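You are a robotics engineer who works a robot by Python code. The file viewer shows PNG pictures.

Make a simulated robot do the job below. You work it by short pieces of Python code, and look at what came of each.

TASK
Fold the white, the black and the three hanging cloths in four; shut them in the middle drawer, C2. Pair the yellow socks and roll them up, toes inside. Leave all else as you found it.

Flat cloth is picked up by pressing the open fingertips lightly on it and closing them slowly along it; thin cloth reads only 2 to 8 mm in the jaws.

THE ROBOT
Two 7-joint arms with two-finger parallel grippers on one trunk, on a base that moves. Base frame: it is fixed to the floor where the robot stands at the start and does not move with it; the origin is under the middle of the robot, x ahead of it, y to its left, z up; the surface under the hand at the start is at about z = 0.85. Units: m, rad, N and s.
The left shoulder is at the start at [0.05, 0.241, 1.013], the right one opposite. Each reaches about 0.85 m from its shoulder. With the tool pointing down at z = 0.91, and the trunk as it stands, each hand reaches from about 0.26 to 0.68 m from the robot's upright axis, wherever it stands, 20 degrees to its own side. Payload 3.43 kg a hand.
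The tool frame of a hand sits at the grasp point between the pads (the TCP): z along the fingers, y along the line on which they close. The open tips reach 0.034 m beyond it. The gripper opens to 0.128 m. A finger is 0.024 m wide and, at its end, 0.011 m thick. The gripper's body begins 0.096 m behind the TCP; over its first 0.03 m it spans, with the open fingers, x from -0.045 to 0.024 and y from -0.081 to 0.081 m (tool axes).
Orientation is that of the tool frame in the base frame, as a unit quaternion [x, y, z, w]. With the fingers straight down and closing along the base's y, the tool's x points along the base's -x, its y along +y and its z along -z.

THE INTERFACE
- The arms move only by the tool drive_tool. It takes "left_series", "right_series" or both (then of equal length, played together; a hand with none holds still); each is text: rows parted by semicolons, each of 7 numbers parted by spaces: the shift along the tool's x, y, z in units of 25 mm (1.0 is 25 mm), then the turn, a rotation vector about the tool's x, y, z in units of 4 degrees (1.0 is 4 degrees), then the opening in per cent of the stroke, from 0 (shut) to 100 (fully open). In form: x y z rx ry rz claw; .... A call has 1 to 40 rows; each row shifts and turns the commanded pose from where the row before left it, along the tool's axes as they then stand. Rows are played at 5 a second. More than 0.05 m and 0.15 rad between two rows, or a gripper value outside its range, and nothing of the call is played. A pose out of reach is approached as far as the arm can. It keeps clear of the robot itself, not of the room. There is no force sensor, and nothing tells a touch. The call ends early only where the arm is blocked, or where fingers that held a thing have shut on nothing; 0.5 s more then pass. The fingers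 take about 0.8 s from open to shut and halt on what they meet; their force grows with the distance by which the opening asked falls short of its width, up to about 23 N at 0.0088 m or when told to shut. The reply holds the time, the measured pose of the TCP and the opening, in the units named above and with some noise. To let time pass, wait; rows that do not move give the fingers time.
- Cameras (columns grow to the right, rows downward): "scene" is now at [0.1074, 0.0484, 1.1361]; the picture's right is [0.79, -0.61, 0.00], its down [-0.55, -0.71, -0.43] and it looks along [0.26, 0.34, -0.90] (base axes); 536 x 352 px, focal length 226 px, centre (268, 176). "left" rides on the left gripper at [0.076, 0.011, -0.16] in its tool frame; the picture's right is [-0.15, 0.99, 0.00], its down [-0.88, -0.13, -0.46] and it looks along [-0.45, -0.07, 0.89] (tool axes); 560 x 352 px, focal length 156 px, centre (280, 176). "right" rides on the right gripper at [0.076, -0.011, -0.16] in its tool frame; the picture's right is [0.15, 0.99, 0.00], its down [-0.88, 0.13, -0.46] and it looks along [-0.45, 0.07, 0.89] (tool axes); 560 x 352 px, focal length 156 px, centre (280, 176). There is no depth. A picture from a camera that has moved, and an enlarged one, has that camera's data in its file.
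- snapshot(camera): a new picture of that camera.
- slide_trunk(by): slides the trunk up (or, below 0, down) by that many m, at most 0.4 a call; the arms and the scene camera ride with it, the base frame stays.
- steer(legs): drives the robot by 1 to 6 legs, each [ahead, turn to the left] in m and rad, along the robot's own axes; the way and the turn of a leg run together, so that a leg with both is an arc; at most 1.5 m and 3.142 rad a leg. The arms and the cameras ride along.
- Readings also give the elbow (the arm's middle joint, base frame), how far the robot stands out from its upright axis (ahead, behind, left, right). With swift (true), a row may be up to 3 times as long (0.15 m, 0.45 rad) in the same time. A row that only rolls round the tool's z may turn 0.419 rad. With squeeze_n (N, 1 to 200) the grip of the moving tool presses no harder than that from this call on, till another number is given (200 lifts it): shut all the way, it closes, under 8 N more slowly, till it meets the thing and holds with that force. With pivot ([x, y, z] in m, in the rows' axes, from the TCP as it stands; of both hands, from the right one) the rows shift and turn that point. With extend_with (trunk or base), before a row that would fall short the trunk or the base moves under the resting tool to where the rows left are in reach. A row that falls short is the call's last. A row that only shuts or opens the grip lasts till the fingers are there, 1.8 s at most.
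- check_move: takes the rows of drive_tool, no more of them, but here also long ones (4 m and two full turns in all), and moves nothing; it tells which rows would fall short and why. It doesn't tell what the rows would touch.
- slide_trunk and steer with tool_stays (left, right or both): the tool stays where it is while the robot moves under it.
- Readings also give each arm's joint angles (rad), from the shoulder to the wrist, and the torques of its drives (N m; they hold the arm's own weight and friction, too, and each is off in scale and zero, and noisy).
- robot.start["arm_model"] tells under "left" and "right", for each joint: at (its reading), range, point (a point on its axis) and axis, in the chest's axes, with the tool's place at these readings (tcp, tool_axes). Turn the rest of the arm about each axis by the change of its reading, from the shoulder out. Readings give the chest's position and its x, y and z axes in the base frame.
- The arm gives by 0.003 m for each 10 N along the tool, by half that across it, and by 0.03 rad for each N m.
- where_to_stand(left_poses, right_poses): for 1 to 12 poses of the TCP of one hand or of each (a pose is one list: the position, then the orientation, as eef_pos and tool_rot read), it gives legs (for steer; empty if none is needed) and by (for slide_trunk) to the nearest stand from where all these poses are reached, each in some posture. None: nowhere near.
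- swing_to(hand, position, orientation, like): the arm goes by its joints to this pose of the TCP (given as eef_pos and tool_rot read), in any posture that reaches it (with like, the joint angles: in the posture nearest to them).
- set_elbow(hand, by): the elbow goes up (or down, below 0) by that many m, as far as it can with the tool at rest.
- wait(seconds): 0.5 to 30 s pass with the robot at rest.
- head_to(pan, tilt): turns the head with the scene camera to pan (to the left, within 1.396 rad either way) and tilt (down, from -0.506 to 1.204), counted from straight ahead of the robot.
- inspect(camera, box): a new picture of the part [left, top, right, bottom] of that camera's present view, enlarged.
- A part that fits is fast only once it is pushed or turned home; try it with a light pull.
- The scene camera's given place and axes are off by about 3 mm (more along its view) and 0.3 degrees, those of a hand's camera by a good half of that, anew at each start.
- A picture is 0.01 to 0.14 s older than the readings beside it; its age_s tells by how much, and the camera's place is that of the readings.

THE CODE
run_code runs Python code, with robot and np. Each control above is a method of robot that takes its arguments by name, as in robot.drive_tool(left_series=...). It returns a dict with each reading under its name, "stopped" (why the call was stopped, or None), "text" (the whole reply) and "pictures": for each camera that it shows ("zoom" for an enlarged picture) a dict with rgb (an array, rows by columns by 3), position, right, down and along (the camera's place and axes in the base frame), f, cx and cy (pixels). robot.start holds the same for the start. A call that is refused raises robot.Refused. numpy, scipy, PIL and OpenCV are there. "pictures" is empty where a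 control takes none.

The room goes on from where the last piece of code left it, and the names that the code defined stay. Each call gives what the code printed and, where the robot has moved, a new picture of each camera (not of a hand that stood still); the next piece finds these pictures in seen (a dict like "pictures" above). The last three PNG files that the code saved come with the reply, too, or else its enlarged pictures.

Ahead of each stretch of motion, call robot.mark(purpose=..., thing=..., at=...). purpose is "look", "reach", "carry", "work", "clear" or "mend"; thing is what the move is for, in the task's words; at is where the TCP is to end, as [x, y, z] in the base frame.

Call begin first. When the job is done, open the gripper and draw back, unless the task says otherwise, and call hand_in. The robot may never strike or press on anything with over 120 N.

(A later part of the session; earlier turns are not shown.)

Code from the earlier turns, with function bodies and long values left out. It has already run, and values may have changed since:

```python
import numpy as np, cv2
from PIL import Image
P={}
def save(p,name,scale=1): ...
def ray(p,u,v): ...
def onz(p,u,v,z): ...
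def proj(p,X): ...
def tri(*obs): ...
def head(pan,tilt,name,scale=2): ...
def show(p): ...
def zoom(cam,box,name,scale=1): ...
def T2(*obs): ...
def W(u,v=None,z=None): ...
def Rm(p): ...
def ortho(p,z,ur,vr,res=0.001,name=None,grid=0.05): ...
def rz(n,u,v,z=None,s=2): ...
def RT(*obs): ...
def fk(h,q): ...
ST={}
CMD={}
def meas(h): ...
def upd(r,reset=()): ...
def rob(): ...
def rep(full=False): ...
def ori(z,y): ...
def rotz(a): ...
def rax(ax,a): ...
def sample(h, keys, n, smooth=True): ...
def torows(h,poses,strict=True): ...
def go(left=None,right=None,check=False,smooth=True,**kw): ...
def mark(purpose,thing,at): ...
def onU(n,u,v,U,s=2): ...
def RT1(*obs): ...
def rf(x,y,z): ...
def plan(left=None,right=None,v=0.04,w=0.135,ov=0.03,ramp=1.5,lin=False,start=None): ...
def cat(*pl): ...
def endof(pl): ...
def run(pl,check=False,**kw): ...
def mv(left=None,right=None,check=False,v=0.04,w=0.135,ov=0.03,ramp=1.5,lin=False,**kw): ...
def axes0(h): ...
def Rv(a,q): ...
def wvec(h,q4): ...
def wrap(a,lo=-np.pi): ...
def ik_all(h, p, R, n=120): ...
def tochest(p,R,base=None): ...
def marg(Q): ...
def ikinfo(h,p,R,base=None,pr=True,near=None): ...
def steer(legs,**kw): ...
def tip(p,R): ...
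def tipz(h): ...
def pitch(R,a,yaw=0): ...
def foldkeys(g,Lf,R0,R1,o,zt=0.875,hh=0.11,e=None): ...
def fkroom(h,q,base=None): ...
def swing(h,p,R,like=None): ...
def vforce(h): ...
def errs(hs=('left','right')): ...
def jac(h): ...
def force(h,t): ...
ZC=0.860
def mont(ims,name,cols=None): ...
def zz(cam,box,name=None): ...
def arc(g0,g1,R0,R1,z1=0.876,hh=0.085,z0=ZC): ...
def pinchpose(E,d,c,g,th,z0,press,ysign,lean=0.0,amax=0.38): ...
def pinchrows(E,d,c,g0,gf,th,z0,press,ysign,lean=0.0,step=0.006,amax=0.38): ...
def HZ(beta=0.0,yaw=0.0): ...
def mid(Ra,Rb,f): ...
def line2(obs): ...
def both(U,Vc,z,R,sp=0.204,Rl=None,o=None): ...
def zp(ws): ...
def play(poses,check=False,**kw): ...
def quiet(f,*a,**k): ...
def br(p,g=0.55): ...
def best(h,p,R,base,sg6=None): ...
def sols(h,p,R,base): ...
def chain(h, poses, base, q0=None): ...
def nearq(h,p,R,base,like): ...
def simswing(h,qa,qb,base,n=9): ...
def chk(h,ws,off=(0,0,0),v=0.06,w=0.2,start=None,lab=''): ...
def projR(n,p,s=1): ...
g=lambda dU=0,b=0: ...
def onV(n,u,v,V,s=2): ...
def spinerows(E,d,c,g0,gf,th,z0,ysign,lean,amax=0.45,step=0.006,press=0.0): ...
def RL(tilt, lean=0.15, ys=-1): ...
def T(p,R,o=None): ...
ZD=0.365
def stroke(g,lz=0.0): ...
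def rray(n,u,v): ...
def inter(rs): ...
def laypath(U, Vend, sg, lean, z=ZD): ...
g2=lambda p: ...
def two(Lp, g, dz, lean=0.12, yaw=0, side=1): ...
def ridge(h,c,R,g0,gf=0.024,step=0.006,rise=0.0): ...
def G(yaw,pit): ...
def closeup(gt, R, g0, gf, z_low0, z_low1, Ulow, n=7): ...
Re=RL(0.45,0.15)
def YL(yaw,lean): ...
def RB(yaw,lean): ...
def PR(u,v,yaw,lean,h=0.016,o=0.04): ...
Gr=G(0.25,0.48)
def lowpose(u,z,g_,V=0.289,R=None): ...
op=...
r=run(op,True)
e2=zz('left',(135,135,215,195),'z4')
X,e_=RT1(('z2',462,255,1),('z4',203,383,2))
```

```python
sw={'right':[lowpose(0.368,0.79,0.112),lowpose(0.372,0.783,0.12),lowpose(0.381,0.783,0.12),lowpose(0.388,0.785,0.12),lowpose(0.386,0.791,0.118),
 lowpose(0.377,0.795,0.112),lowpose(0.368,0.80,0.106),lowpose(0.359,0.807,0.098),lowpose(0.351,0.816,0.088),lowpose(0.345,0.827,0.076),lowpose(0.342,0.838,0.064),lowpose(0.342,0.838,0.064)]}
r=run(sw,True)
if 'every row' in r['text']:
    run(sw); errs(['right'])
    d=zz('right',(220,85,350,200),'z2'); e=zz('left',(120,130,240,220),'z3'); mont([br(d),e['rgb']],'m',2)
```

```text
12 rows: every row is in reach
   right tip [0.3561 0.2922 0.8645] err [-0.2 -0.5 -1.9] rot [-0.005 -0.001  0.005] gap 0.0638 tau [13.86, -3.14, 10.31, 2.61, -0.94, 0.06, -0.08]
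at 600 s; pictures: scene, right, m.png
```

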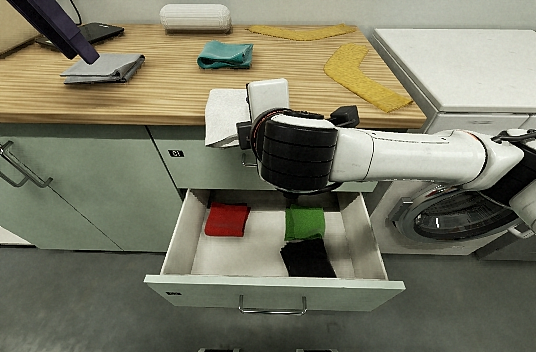

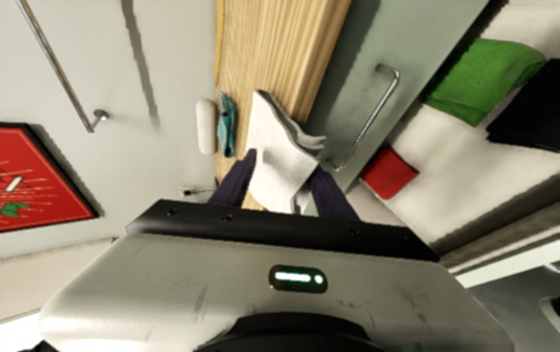

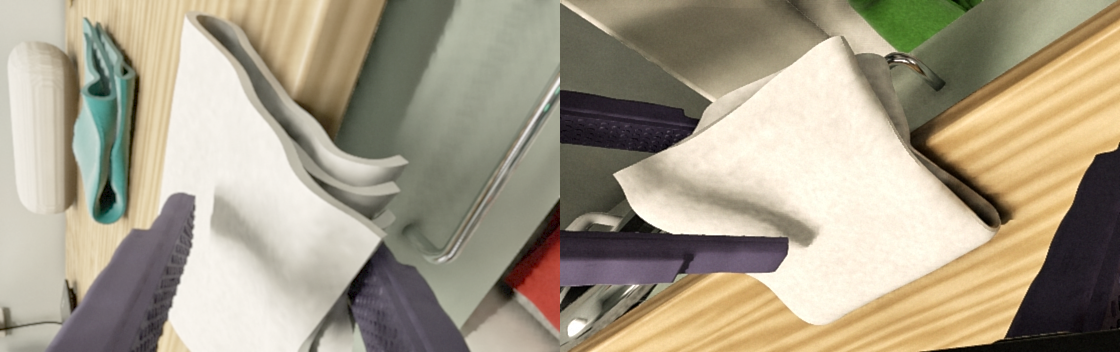

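```python
sw={'right':[lowpose(0.339,0.847,0.053),lowpose(0.337,0.856,0.042),lowpose(0.337,0.864,0.032),lowpose(0.337,0.864,0.032)]}
run(sw); errs(['right'])
d=zz('right',(235,110,340,205),'z2'); e=zz('left',(125,135,225,210),'z3'); mont([br(d),e['rgb']],'m',2)
```

```text
right tip [0.3447 0.2897 0.8765] err [ 0.4 -0.9 -1.8] rot [-0.003 -0.003 -0.004] gap 0.0318 tau [13.08, -2.85, 10.37, 2.03, -0.86, 0.04, -0.16]
at 602 s; pictures: scene, right, m.png
```

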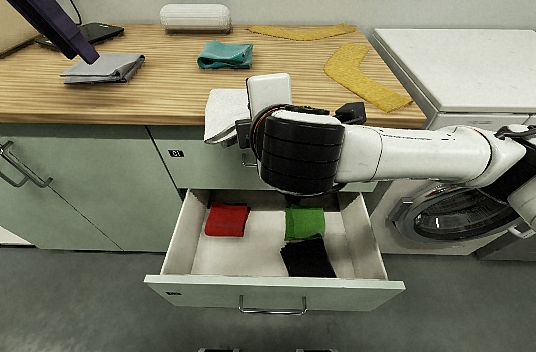

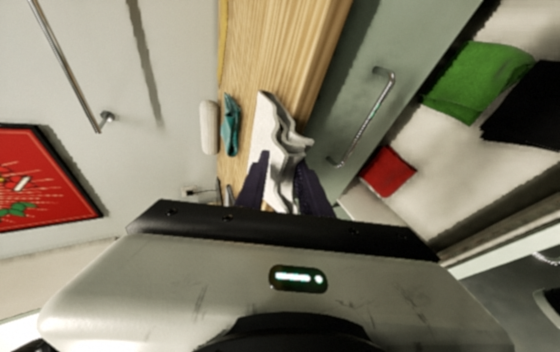

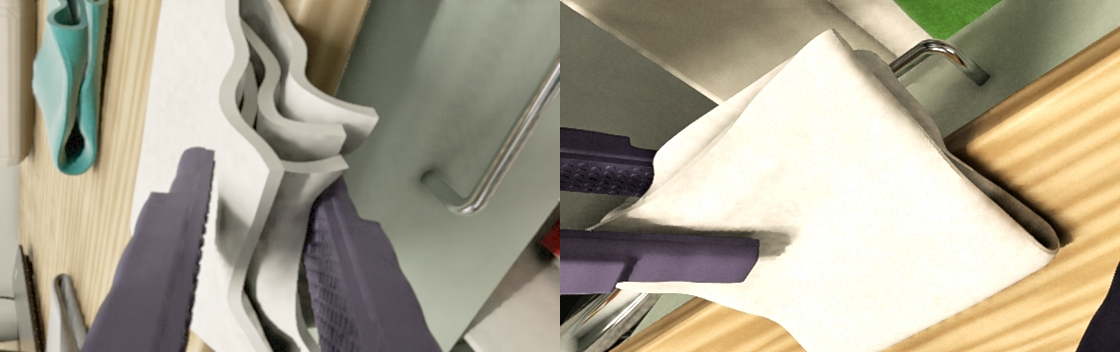

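```python
l_=lowpose(0.339,0.868,0.016)
run({'right':[lowpose(0.338,0.866,0.022),l_,(l_[0],Gr,0.0)]}); errs(['right'])
d=zz('right',(235,110,340,205),'z2'); e=zz('left',(125,135,225,210),'z3'); c=zz('scene',(195,80,275,155)); mont([br(d),e['rgb'],c['rgb']],'m',2)
```

```text
right tip [0.3424 0.2891 0.8737] err [-0.3 -0.7 -1.5] rot [ 0.001 -0.004 -0.005] gap 0.012 tau [12.74, -1.63, 9.91, 2.63, -1.06, -0.16, -0.01]
at 603 s; pictures: scene, right, m.png
```

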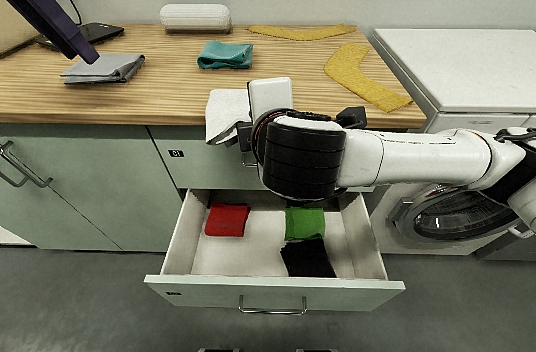

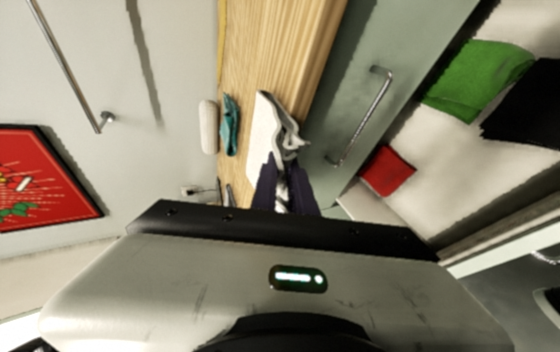

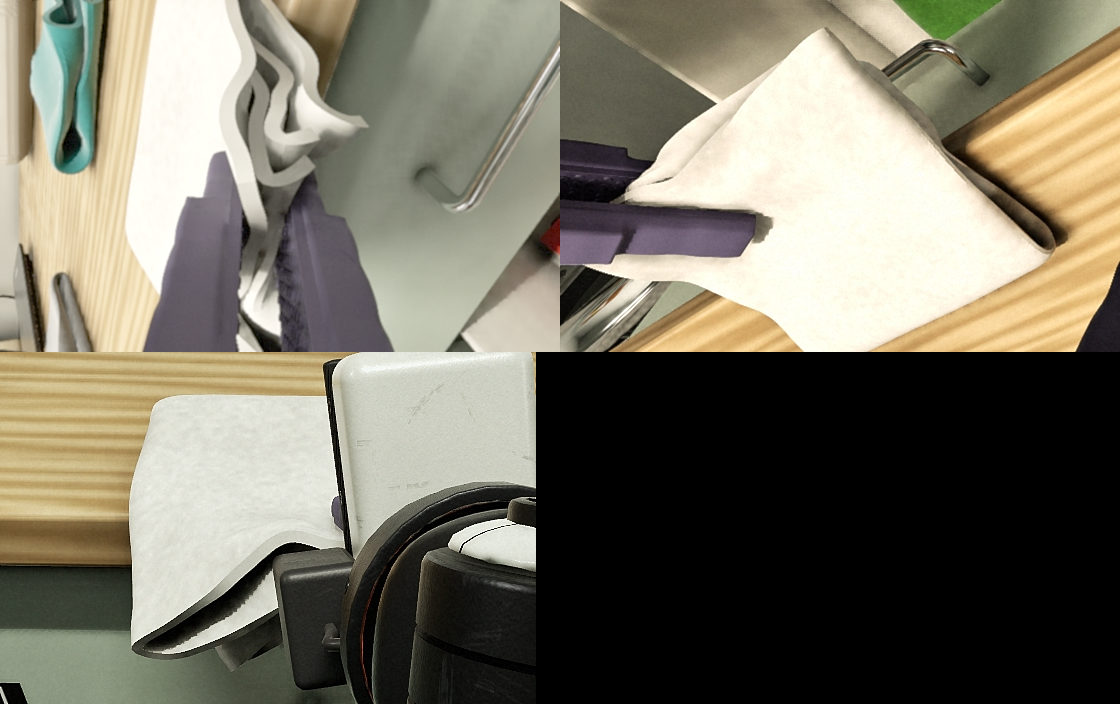

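```python
t0=tipz('right')
l1=plan(right=[T(t0+[0.01,0.002,0.05],mid(Gr,Re,0.1)),T((0.37,0.295,0.975),mid(Gr,Re,0.3))],v=0.025)
r=run(l1,True)
if 'every row' in r['text']:
    mark('carry','white cloth into drawer C2',(0.27,0.29,0.42)); run(l1); errs(['right'])
    d=zz('right',(215,90,360,215),'z2'); e=zz('left',(100,130,250,240),'z3'); c=zz('scene',(170,30,310,150)); mont([br(d),e['rgb'],c['rgb']],'m',2)
```

```text
6 rows: every row is in reach
   right tip [0.3702 0.294  0.9728] err [ 0.2 -1.  -2.2] rot [ 0.003 -0.    -0.004] gap 0.012 tau [14.06, -0.65, 9.83, 1.53, -0.92, -0.68, -0.23]
at 606 s; pictures: scene, right, m.png
```

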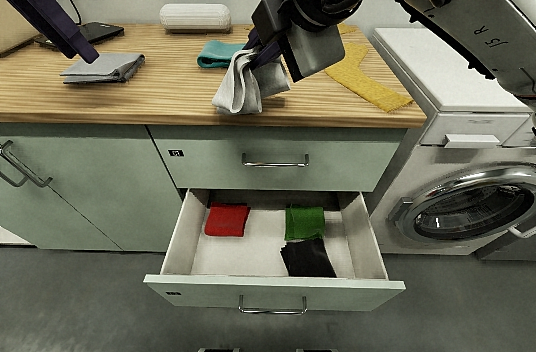

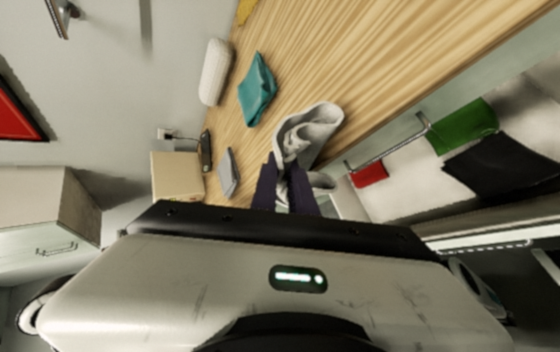

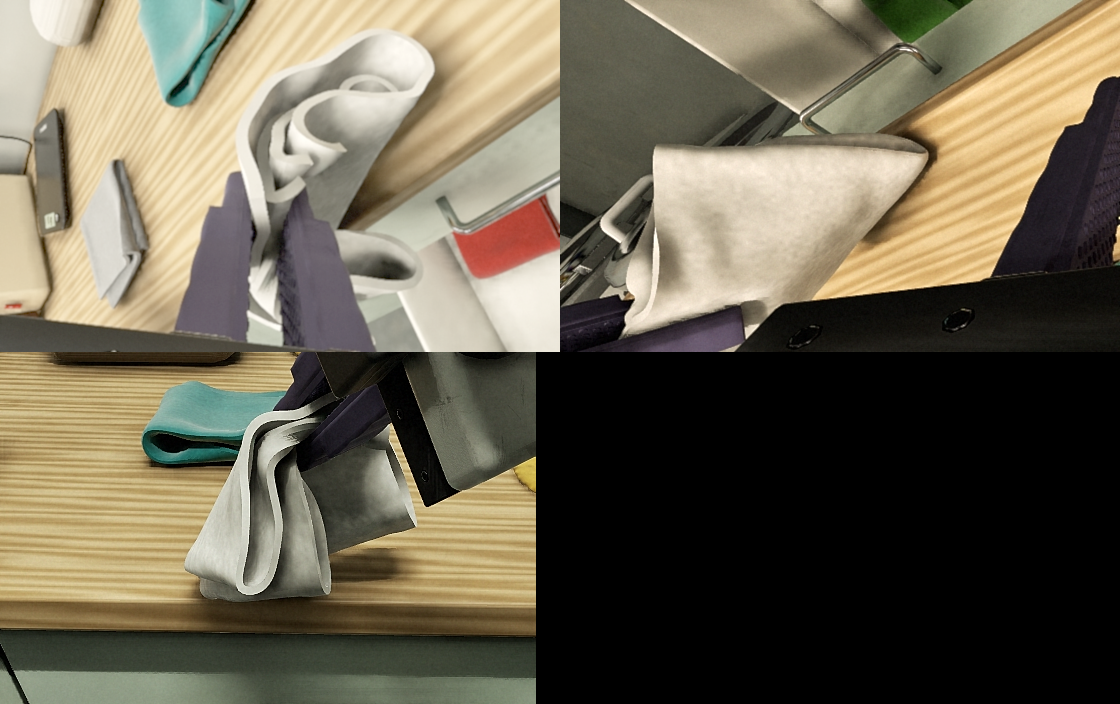

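```python
lf=plan(right=[T((0.315,0.295,0.99),mid(Gr,Re,0.5)),T((0.26,0.30,0.93),mid(Gr,Re,0.8)),T((0.255,0.36,0.73),RL(0.42,0.17)),T((0.268,0.435,0.545),Re)],v=0.033)
r=run(lf,True)
if 'every row' in r['text']:
    run(lf); errs(['right'])
    a=zz('scene',(170,195,300,290),'z1'); d=zz('right',(180,60,400,220),'z2'); mont([br(a),br(d)],'m',2)
```

```text
19 rows: every row is in reach
   right tip [0.2689 0.4337 0.5432] err [ 0.7 -1.2 -1.8] rot [-0.003 -0.005 -0.002] gap 0.0116 tau [13.91, -6.33, 8.47, 5.19, -0.21, -0.47, -0.3]
at 611 s; pictures: scene, right, m.png
```

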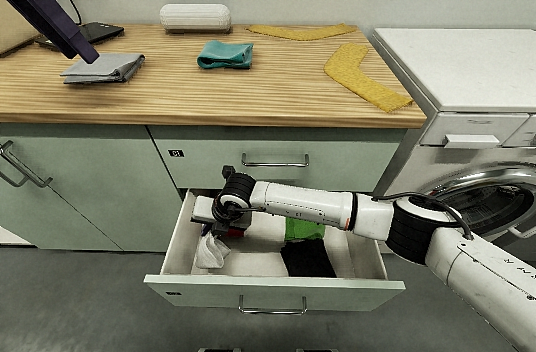

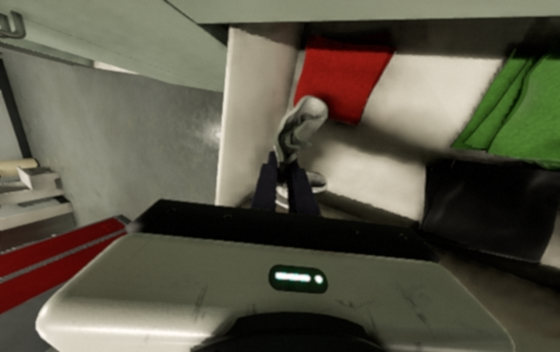

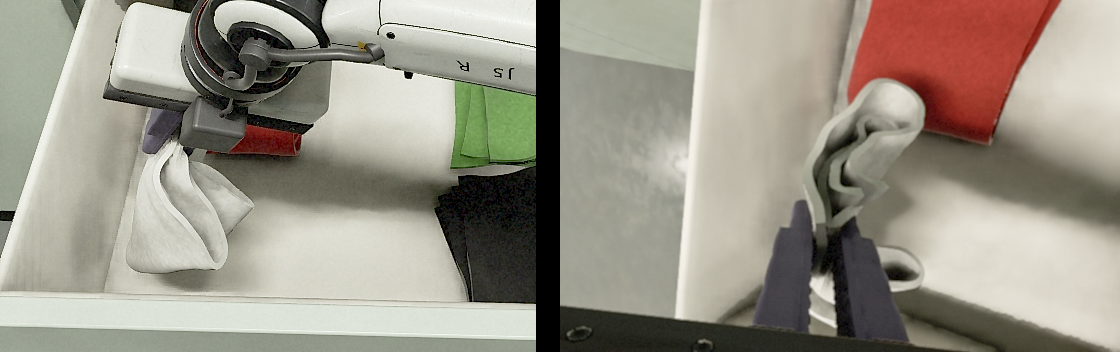

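```python
ly=plan(right=[T((0.243,0.432,ZD+0.148),RL(0.48,0.12)),T((0.255,0.395,ZD+0.115),RL(0.5,0.12)),T((0.268,0.345,ZD+0.082),RL(0.54,0.14)),T((0.277,0.305,ZD+0.05),RL(0.58,0.15)),T((0.28,0.282,ZD+0.022),RL(0.6,0.15))],v=0.012)
r=run(ly,True)
if 'every row' in r['text']:
    run(ly); errs(['right'])
    a=zz('scene',(200,215,300,285),'z1'); d=zz('right',(180,70,380,210),'z2'); mont([br(a),br(d)],'m',2)
```

```text
22 rows: every row is in reach
   right tip [0.2808 0.2805 0.3862] err [ 0.8 -1.4 -0.7] rot [-0.002 -0.001 -0.004] gap 0.0118 tau [12.85, -1.46, 7.34, 5.46, 0.26, -0.49, -0.32]
at 617 s; pictures: scene, right, m.png
```

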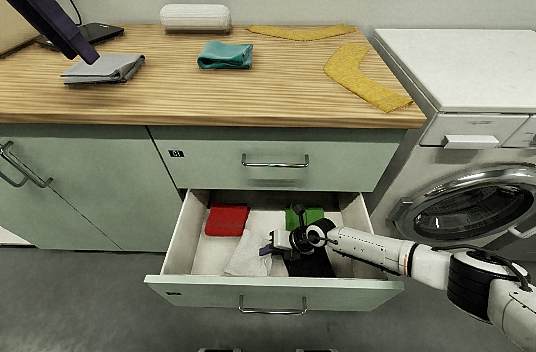

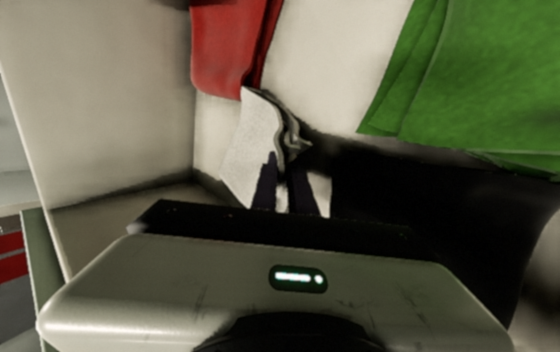

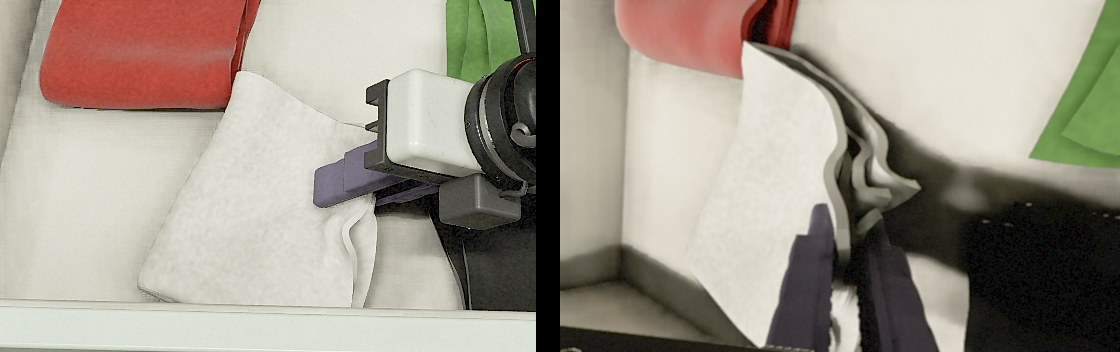

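```python
rl=plan(right=[T((0.28,0.256,ZD+0.033),RL(0.15,0.15),0.066)],v=0.008,ov=0.012,w=0.1,ramp=0)
up=plan(right=[T((0.275,0.245,ZD+0.08),RL(0.12,0.15),0.066),T((0.255,0.20,ZD+0.16),RL(0.1,0.17),0.066)],start=endof(rl),v=0.03)
r=run(cat(rl,up),True)
if 'every row' in r['text']:
    mark('clear','white cloth',(0.25,0.2,0.56)); run(cat(rl,up)); errs(['right'])
    d=zz('right',(170,70,320,200),'z2'); e=zz('scene',(210,220,300,285),'z3')
    ims=[ortho(n,0.376,(0.14,0.40),(0.18,0.45),0.00045) for n in('z2','z3')]; mont([br({'rgb':i}) for i in ims],'m',2)
```

```text
13 rows: every row is in reach
   right tip [0.2557 0.1995 0.5249] err [ 0.7 -0.7 -0.1] rot [ 0.005 -0.     0.004] gap 0.0662 tau [12.78, -2.12, 9.28, 4.42, -0.13, 0.04, -0.26]
at 620 s; pictures: scene, right, m.png
```

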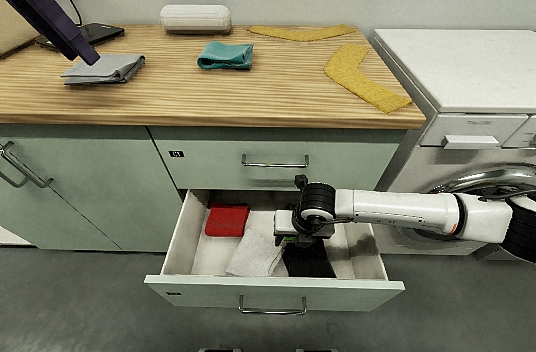

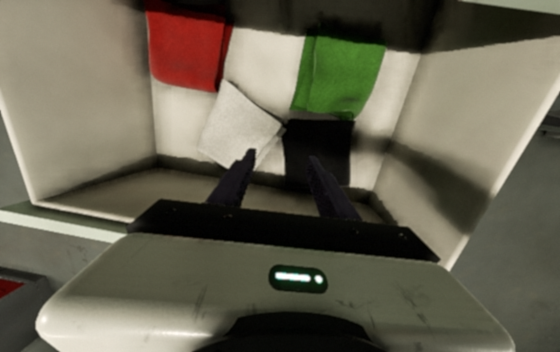

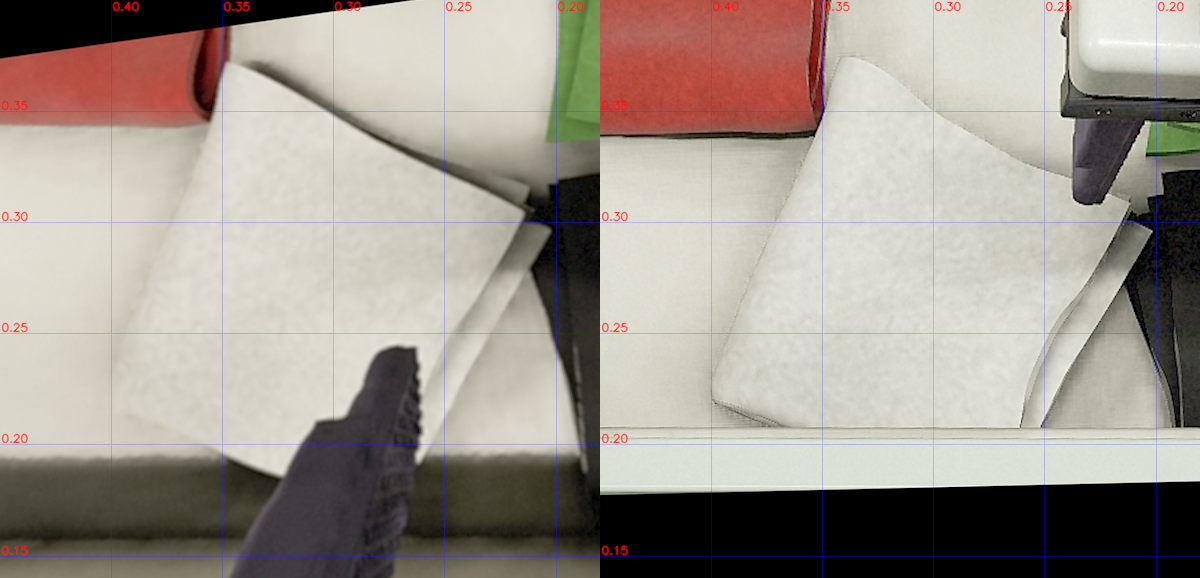

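```python
lw=[T((0.46,0.50,0.965),RB(-0.3,0.6),0.035),PR(0.60,0.41,-0.1,0.9,0.065,0.032),PR(0.635,0.395,-0.1,0.9,0.045,0.032)]
rw=[T((0.235,0.10,0.70),RL(0.05,0.18),0.066),T((0.23,0.02,0.84),RL(0,0.15),0.066),T((0.235,-0.03,0.93),RL(0,0.1),0.066)]
pl=plan(left=lw,right=rw,v=0.045)
dn=plan(left=[PR(0.638,0.395,-0.1,0.9,0.016,0.032)],start={'left':pl['left'][-1]},v=0.012)
r=run(pl,True)
if 'every row' in r['text']:
    mark('reach','teal cloth',dn['left'][-1][0]); run(pl); run(dn); errs(['left'])
    a=zz('scene',(160,10,300,100),'z1'); d=zz('left',(170,60,400,220),'z2'); e=zz('scene',(262,228,300,258),'z3'); f=zz('right',(195,85,245,125)); mont([a['rgb'],d['rgb'],e['rgb'],f['rgb']],'m',2)
```

```text
13 rows: every row is in reach
   left tip [0.6385 0.3938 0.8844] err [ 0.5 -1.2 -0.9] rot [0.    0.001 0.002] gap 0.0316 tau [13.2, 0.15, 4.11, -0.51, -0.34, 0.6, 0.0]
at 625 s; pictures: scene, right, left, m.png
```

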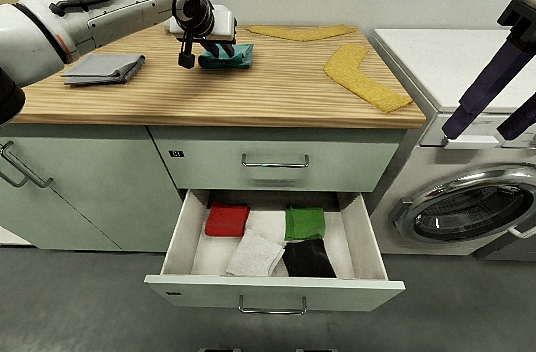

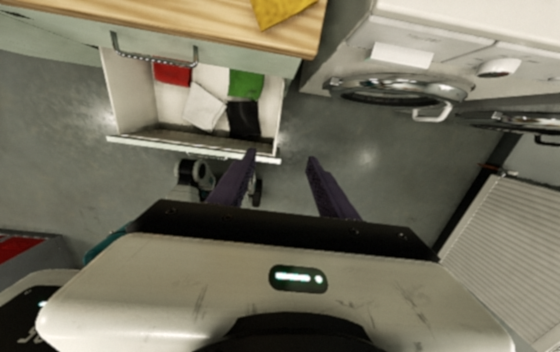

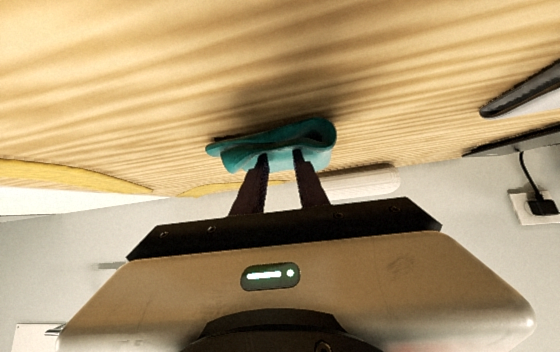

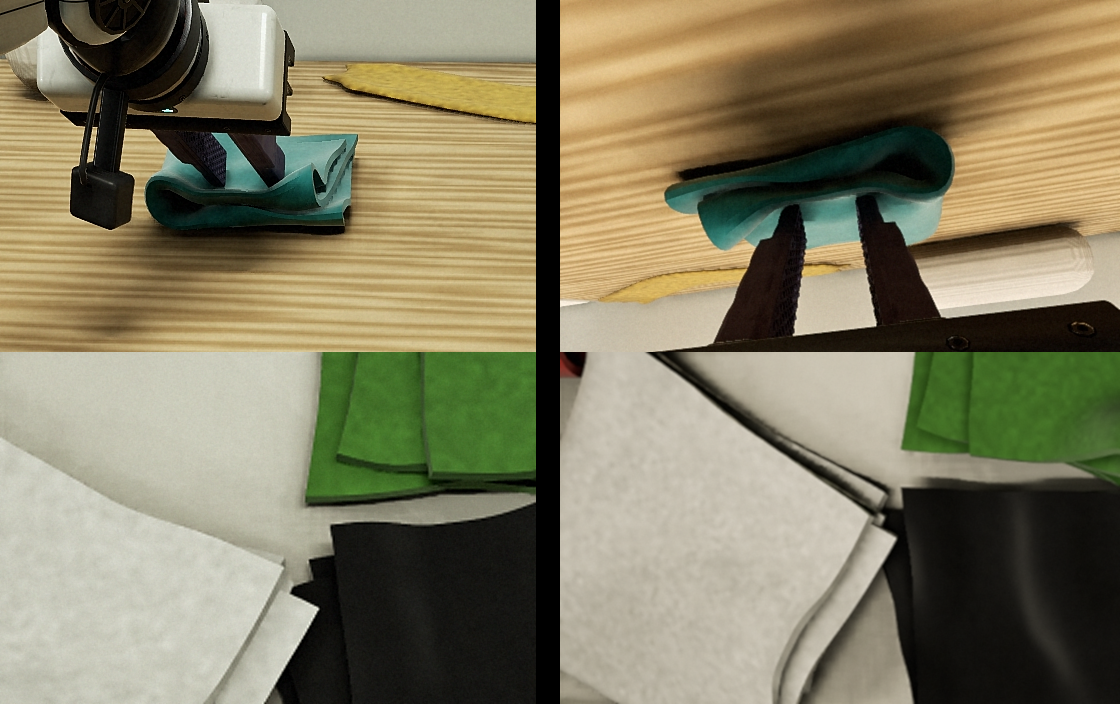

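```python
hh=0.0155
dr=plan(left=[PR(0.53,0.385,-0.3,0.55,hh,0.032),PR(0.45,0.36,-0.95,0.25,hh,0.032),PR(0.408,0.345,-1.78,0.0,hh,0.032)],v=0.018,w=0.11)
r=run(dr,True)
if 'every row' in r['text']:
    mark('work','teal cloth: slide to the counter edge',(0.408,0.345,0.91)); run(dr); errs(['left'])
    a=zz('scene',(180,55,310,145),'z1'); d=zz('right',(100,0,220,70),'z2'); mont([a['rgb'],d['rgb']],'m',2)
    ortho('z1',ZC+0.008,(0.30,0.55),(0.18,0.46),0.0005,'o1')
```

```text
22 rows: every row is in reach
   left tip [0.408  0.3444 0.8754] err [ 0.1 -0.7 -0.1] rot [0.001 0.003 0.002] gap 0.0312 tau [12.09, -0.09, 3.21, -0.26, 0.11, 0.06, -0.09]
at 629 s; pictures: scene, left, m.png, o1.png
```

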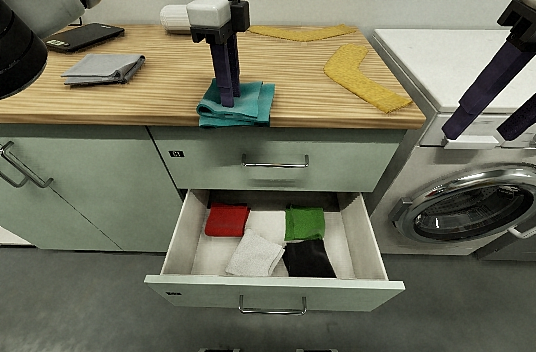

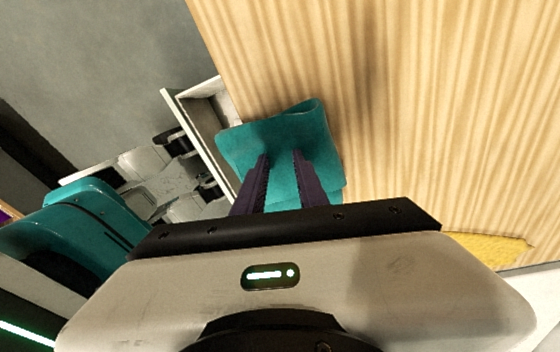

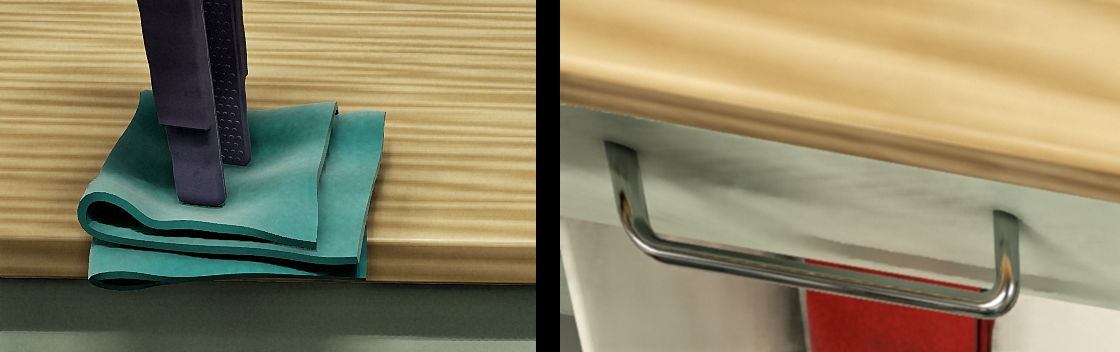

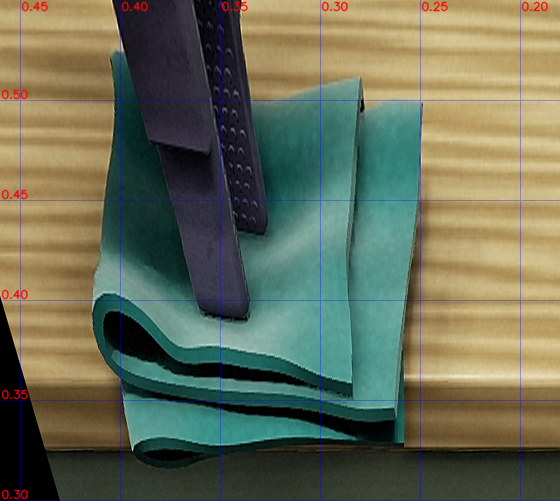

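```python
mv(left=[PR(0.400,0.342,-1.78,0.0,hh,0.032)],v=0.008,w=0.07)
R0=CMD['right'][1]
upw=[T((0.402,0.345,0.92),RB(-1.75,0.0),0.032),T((0.37,0.46,0.96),RB(-1.65,0.05),0.032),T((0.32,0.55,0.97),RB(-1.57,0.0),0.032),T((0.28,0.60,0.97),RB(-1.57,0.0),0.032)]
rw=[T((0.24,-0.01,0.925),mid(R0,Gr,0.05),0.066),T((0.265,0.12,0.89),mid(R0,Gr,0.3),0.07),T((0.285,0.235,0.858),mid(R0,Gr,0.7),0.085),T((0.305,0.295,0.848),Gr,0.10)]
pl=plan(left=upw,right=rw,v=0.045)
r=run(pl,True)
if 'every row' in r['text']:
    mark('reach','teal cloth',(0.34,0.305,0.88)); run(pl); rep()
    d=zz('right',(200,70,340,210),'z2'); e=zz('left',(0,150,200,330),'z3'); mont([br(d),e['rgb']],'m',2)
```

```text
14 rows: every row is in reach
t 633.8 stopped None robot(U,V,hd) [-0.1739  0.2509  0.024 ] chest z 0.9861 out [0.53, 0.28, 0.53, 0.36]
  left p [0.2807 0.5986 1.0033] err mm [ 0.7 -1.4 -0.7] rot err [0.001 0.006 0.001] gap 0.0316 elbow [0.026 0.715 1.133]
     q [2.332, 0.843, -1.913, 1.374, 2.012, -1.909, -1.073] tau [8.87, -5.57, 5.39, -2.74, -0.05, -0.07, -0.05]
  right p [0.2757 0.2873 0.8633] err mm [-0.1 -0.3 -0.4] rot err [ 0.004 -0.    -0.004] gap 0.0988 elbow [ 0.174 -0.039  0.905]
     q [1.292, 0.246, -1.415, 2.257, -2.861, 1.831, 3.011] tau [12.64, -1.72, 8.97, 2.66, -0.98, -0.14, -0.14]
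at 634 s; pictures: scene, right, left, m.png
```

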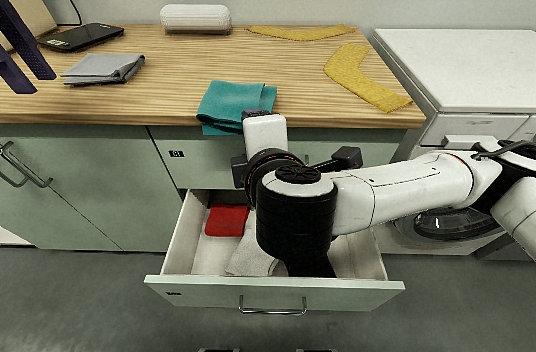

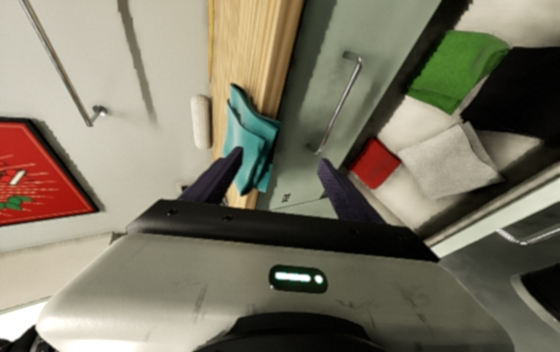

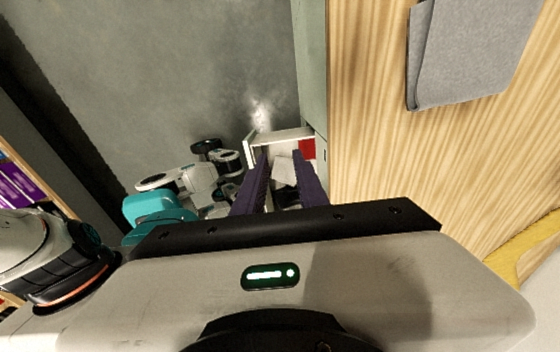

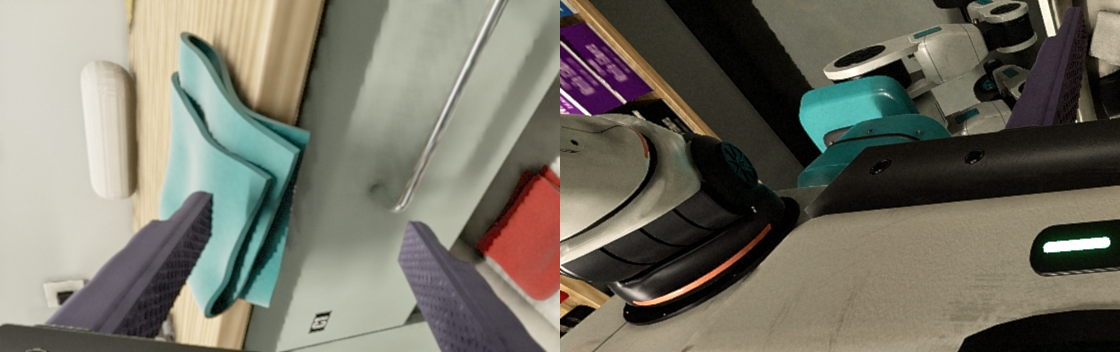

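```python
for nm,u,v,V in (('L1',272,178,0.282),('L2',300,150,0.26),('L3',310,131,0.256),('far end',268,306,0.39)): print(nm,np.round(onV('z2',u,v,V,1),3))
Vg=0.312
ap=plan(right=[lowpose(0.335,0.80,0.105,Vg-0.009),lowpose(0.372,0.80,0.105,Vg)],v=0.018)
sw={'right':[lowpose(0.370,0.810,0.096,Vg),lowpose(0.366,0.821,0.084,Vg),lowpose(0.362,0.833,0.07,Vg),lowpose(0.358,0.845,0.056,Vg),lowpose(0.356,0.855,0.043,Vg),lowpose(0.356,0.861,0.034,Vg),lowpose(0.356,0.861,0.034,Vg)]}
r=run(cat(ap,sw),True)
if 'every row' in r['text']:
    run(cat(ap,sw)); errs(['right'])
    d=zz('right',(225,95,345,205),'z2'); c=zz('scene',(185,70,275,150)); mont([br(d),c['rgb']],'m',2)
```

```text
L1 [0.336 0.282 0.857]
L2 [0.326 0.26  0.85 ]
L3 [0.34  0.256 0.839]
far end [0.337 0.39  0.836]
14 rows: every row is in reach
   right tip [0.3642 0.3139 0.8756] err [ 0.6 -0.1 -0.5] rot [-0.001 -0.001  0.004] gap 0.0344 tau [13.02, -2.77, 9.58, 2.2, -1.06, 0.03, -0.17]
at 637 s; pictures: scene, right, m.png
```

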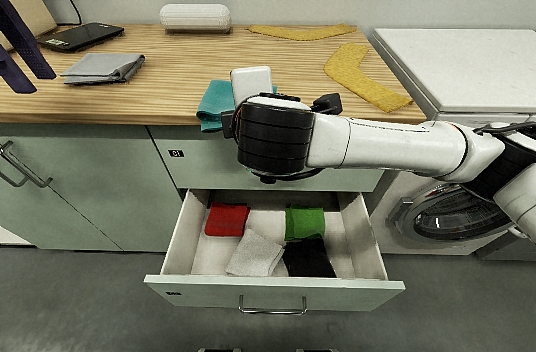

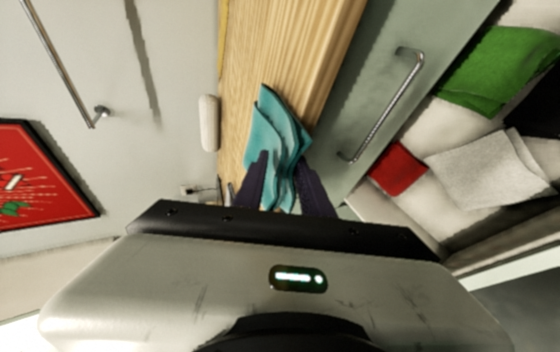

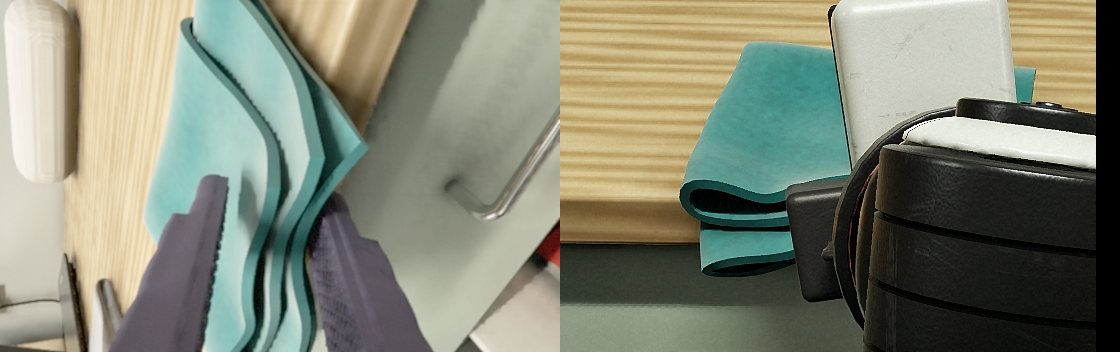

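```python
l_=lowpose(0.360,0.864,0.018,Vg)
run({'right':[lowpose(0.358,0.863,0.025,Vg),l_,(l_[0],Gr,0.0)]}); errs(['right'])
if ST['right_finger_gap']>0.0105:
    t0=tipz('right')
    l1=plan(right=[T(t0+[0.005,0.0,0.05],mid(Gr,Re,0.1)),T((0.365,0.305,0.975),mid(Gr,Re,0.3))],v=0.025)
    r=run(l1,True)
    if 'every row' in r['text']:
        mark('carry','teal cloth into drawer C2',(0.27,0.29,0.44)); run(l1); errs(['right'])
d=zz('right',(215,90,360,215),'z2'); c=zz('scene',(170,30,310,150)); mont([br(d),c['rgb']],'m',2)
```

```text
right tip [0.3643 0.313  0.8723] err [ 0.3 -0.2  0.2] rot [ 0.001 -0.003  0.004] gap 0.011 tau [12.64, -2.48, 9.14, 2.53, -0.54, 0.06, -0.2]
6 rows: every row is in reach
   right tip [0.3646 0.3046 0.9746] err [-0.5 -0.4 -0.5] rot [ 0.003 -0.004 -0.003] gap 0.0108 tau [14.25, -1.7, 9.48, 1.58, -0.89, -0.47, -0.3]
at 640 s; pictures: scene, right, m.png
```

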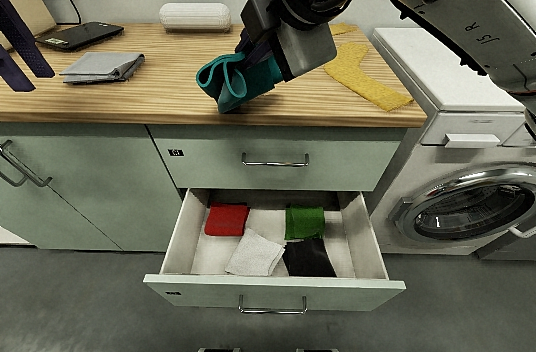

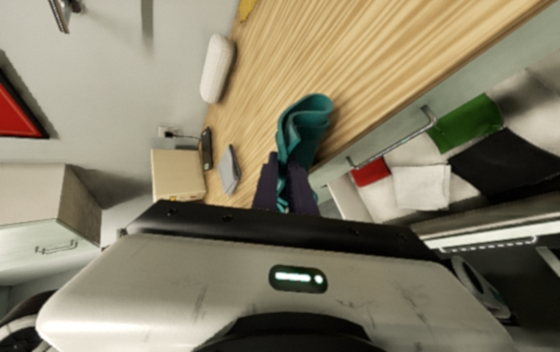

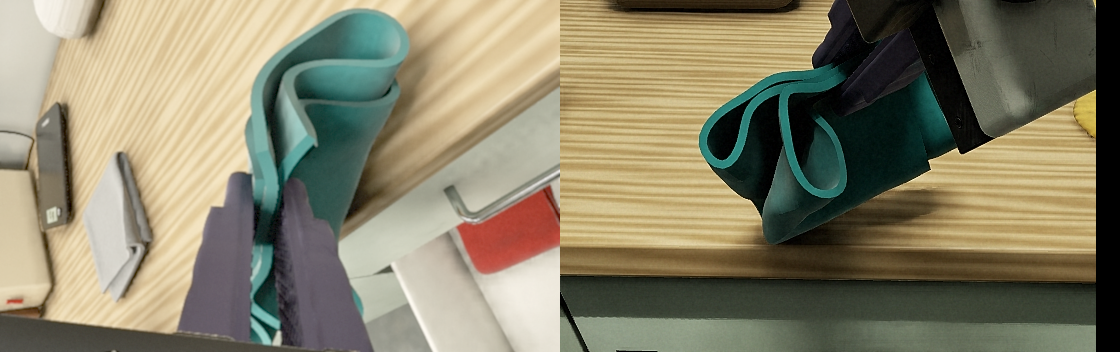

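```python
lf=plan(right=[T((0.31,0.30,0.99),mid(Gr,Re,0.5)),T((0.26,0.30,0.93),mid(Gr,Re,0.8)),T((0.255,0.36,0.73),RL(0.42,0.17)),T((0.255,0.405,0.545),Re)],v=0.033)
r=run(lf,True)
if 'every row' in r['text']:
    run(lf); errs(['right'])
    a=zz('scene',(170,195,300,290),'z1'); d=zz('right',(180,60,400,220),'z2'); mont([br(a),br(d)],'m',2)
```

```text
19 rows: every row is in reach
   right tip [0.2557 0.4042 0.5433] err [ 0.7 -0.6 -1.7] rot [-0.004 -0.    -0.001] gap 0.0108 tau [12.84, -5.97, 9.83, 5.22, -0.06, -0.67, -0.31]
at 645 s; pictures: scene, right, m.png
```

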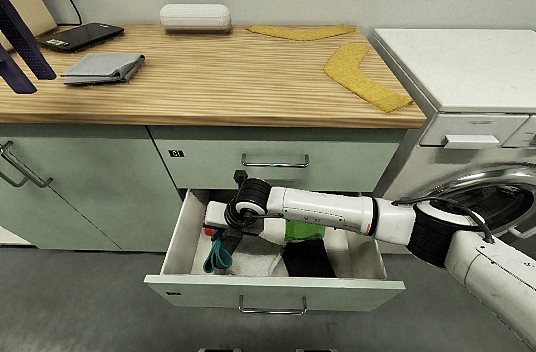

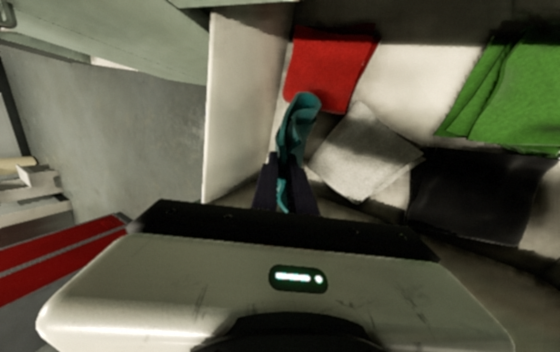

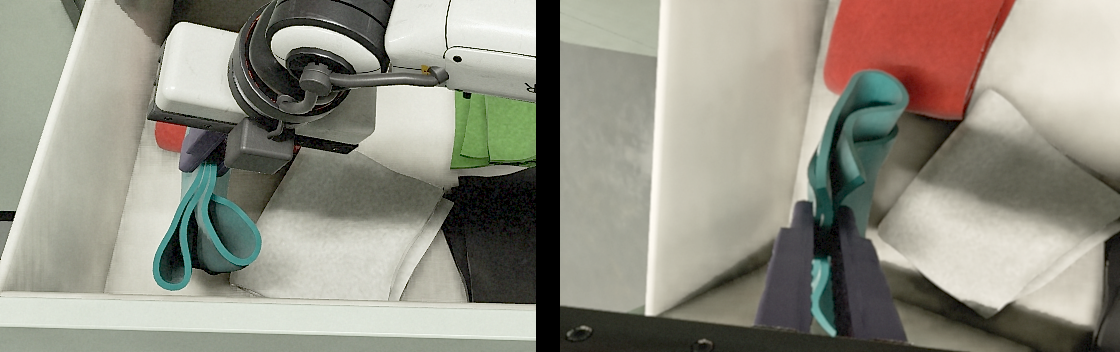

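```python
ZS=0.381
ly=plan(right=[T((0.258,0.385,ZS+0.128),RL(0.48,0.14)),T((0.264,0.355,ZS+0.10),RL(0.52,0.15)),T((0.27,0.312,ZS+0.062),RL(0.56,0.15)),T((0.274,0.28,ZS+0.024),RL(0.6,0.15))],v=0.012)
r=run(ly,True)
if 'every row' in r['text']:
    run(ly); errs(['right'])
    a=zz('scene',(200,215,300,285),'z1'); d=zz('right',(180,70,380,210),'z2'); mont([br(a),br(d)],'m',2)
```

```text
18 rows: every row is in reach
   right tip [0.2758 0.2802 0.4059] err [1.8 0.1 0.8] rot [ 0.006  0.    -0.003] gap 0.011 tau [11.51, -0.27, 6.63, 4.59, -0.21, -0.04, -0.21]
at 651 s; pictures: scene, right, m.png
```

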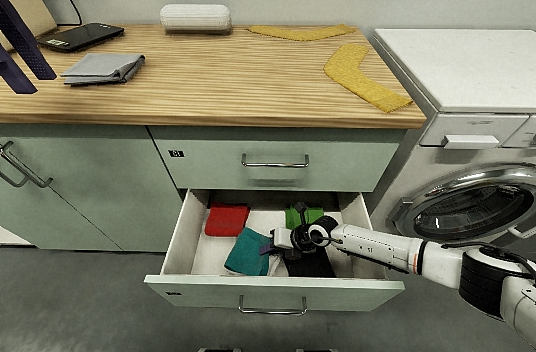

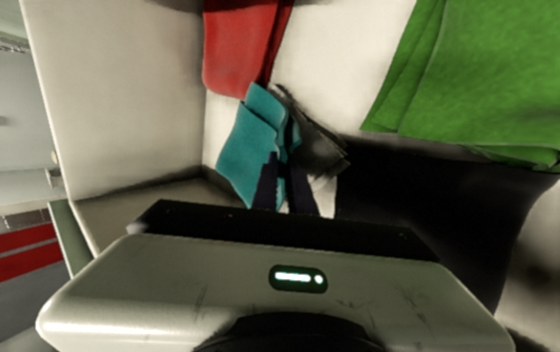

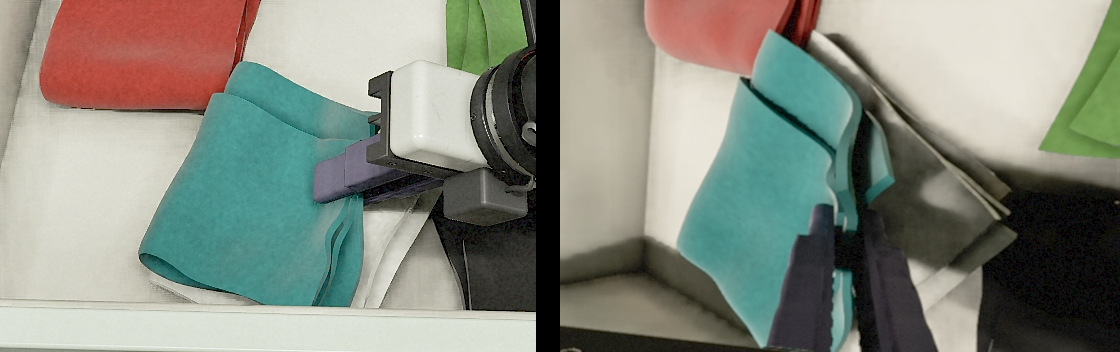

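```python
rl=plan(right=[T((0.274,0.272,ZS+0.031),RL(0.45,0.15),0.026),T((0.274,0.252,ZS+0.036),RL(0.15,0.15),0.066)],v=0.008,ov=0.012,w=0.1,ramp=0)
up=plan(right=[T((0.27,0.24,ZS+0.08),RL(0.12,0.15),0.066),T((0.25,0.17,ZS+0.17),RL(0.1,0.17),0.066)],start=endof(rl),v=0.03)
r=run(cat(rl,up),True)
if 'every row' in r['text']:
    mark('clear','teal cloth',(0.245,0.17,0.58)); run(cat(rl,up)); errs(['right'])
    d=zz('right',(170,70,320,200),'z2'); e=zz('scene',(210,220,300,285),'z3')
    ims=[ortho(n,0.392,(0.14,0.40),(0.18,0.45),0.00045) for n in('z2','z3')]; mont([br({'rgb':i}) for i in ims],'m',2)
```

```text
13 rows: every row is in reach
   right tip [0.2513 0.1694 0.5504] err [ 1.4 -0.6 -0.5] rot [0.    0.002 0.001] gap 0.0662 tau [13.49, -1.2, 9.8, 3.72, -0.11, 0.13, -0.17]
at 654 s; pictures: scene, right, m.png
```

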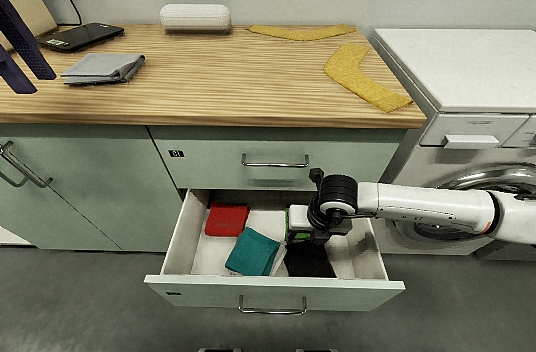

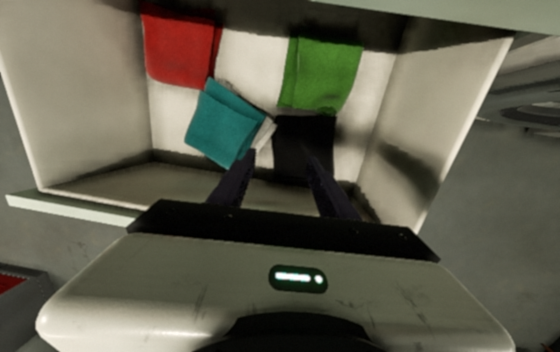

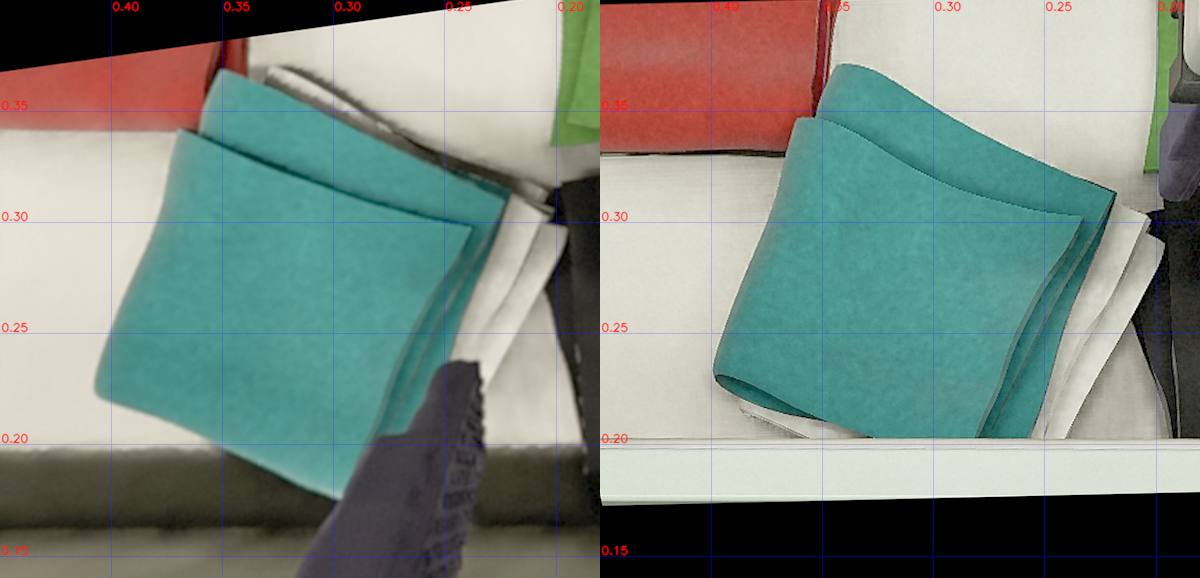

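```python
Ra=RL(0,0.18); Rb=RL(0,0.8)
for Vp in (0.13,):
    p1=plan(right=[T((0.20,0.15,0.63),RL(0.03,0.15),0.05),T((0.115,Vp,0.625),Ra,0.035),T((0.098,Vp,0.55),Ra,0.03)],v=0.035)
    p2=plan(right=[T((0.24,Vp,0.548),RL(0,0.5),0.03),T((0.365,Vp,0.545),Rb,0.03)],start=endof(p1),v=0.02,ramp=2)
    p3=plan(right=[T((0.391,Vp,0.545),Rb,0.03)],start=endof(p2),v=0.006)
    r=run(cat(p1,p2,p3),True)
if 'every row' in r['text']:
    mark('reach','drawer C2',p1['right'][-1][0]); run(p1); errs(['right'])
    d=zz('right',(130,0,400,130),'z2'); e=zz('scene',(195,195,345,285),'z3'); f=zz('right',(250,0,340,60),'z4'); mont([br(d),br(e),br(f)],'m',2)
```

```text
30 rows: every row is in reach
   right tip [0.0989 0.1298 0.5488] err [ 0.7 -0.2 -1.3] rot [ 0.    -0.004 -0.   ] gap 0.0296 tau [9.4, -0.99, 6.71, 5.87, -0.13, 0.4, -0.15]
at 656 s; pictures: scene, right, m.png
```

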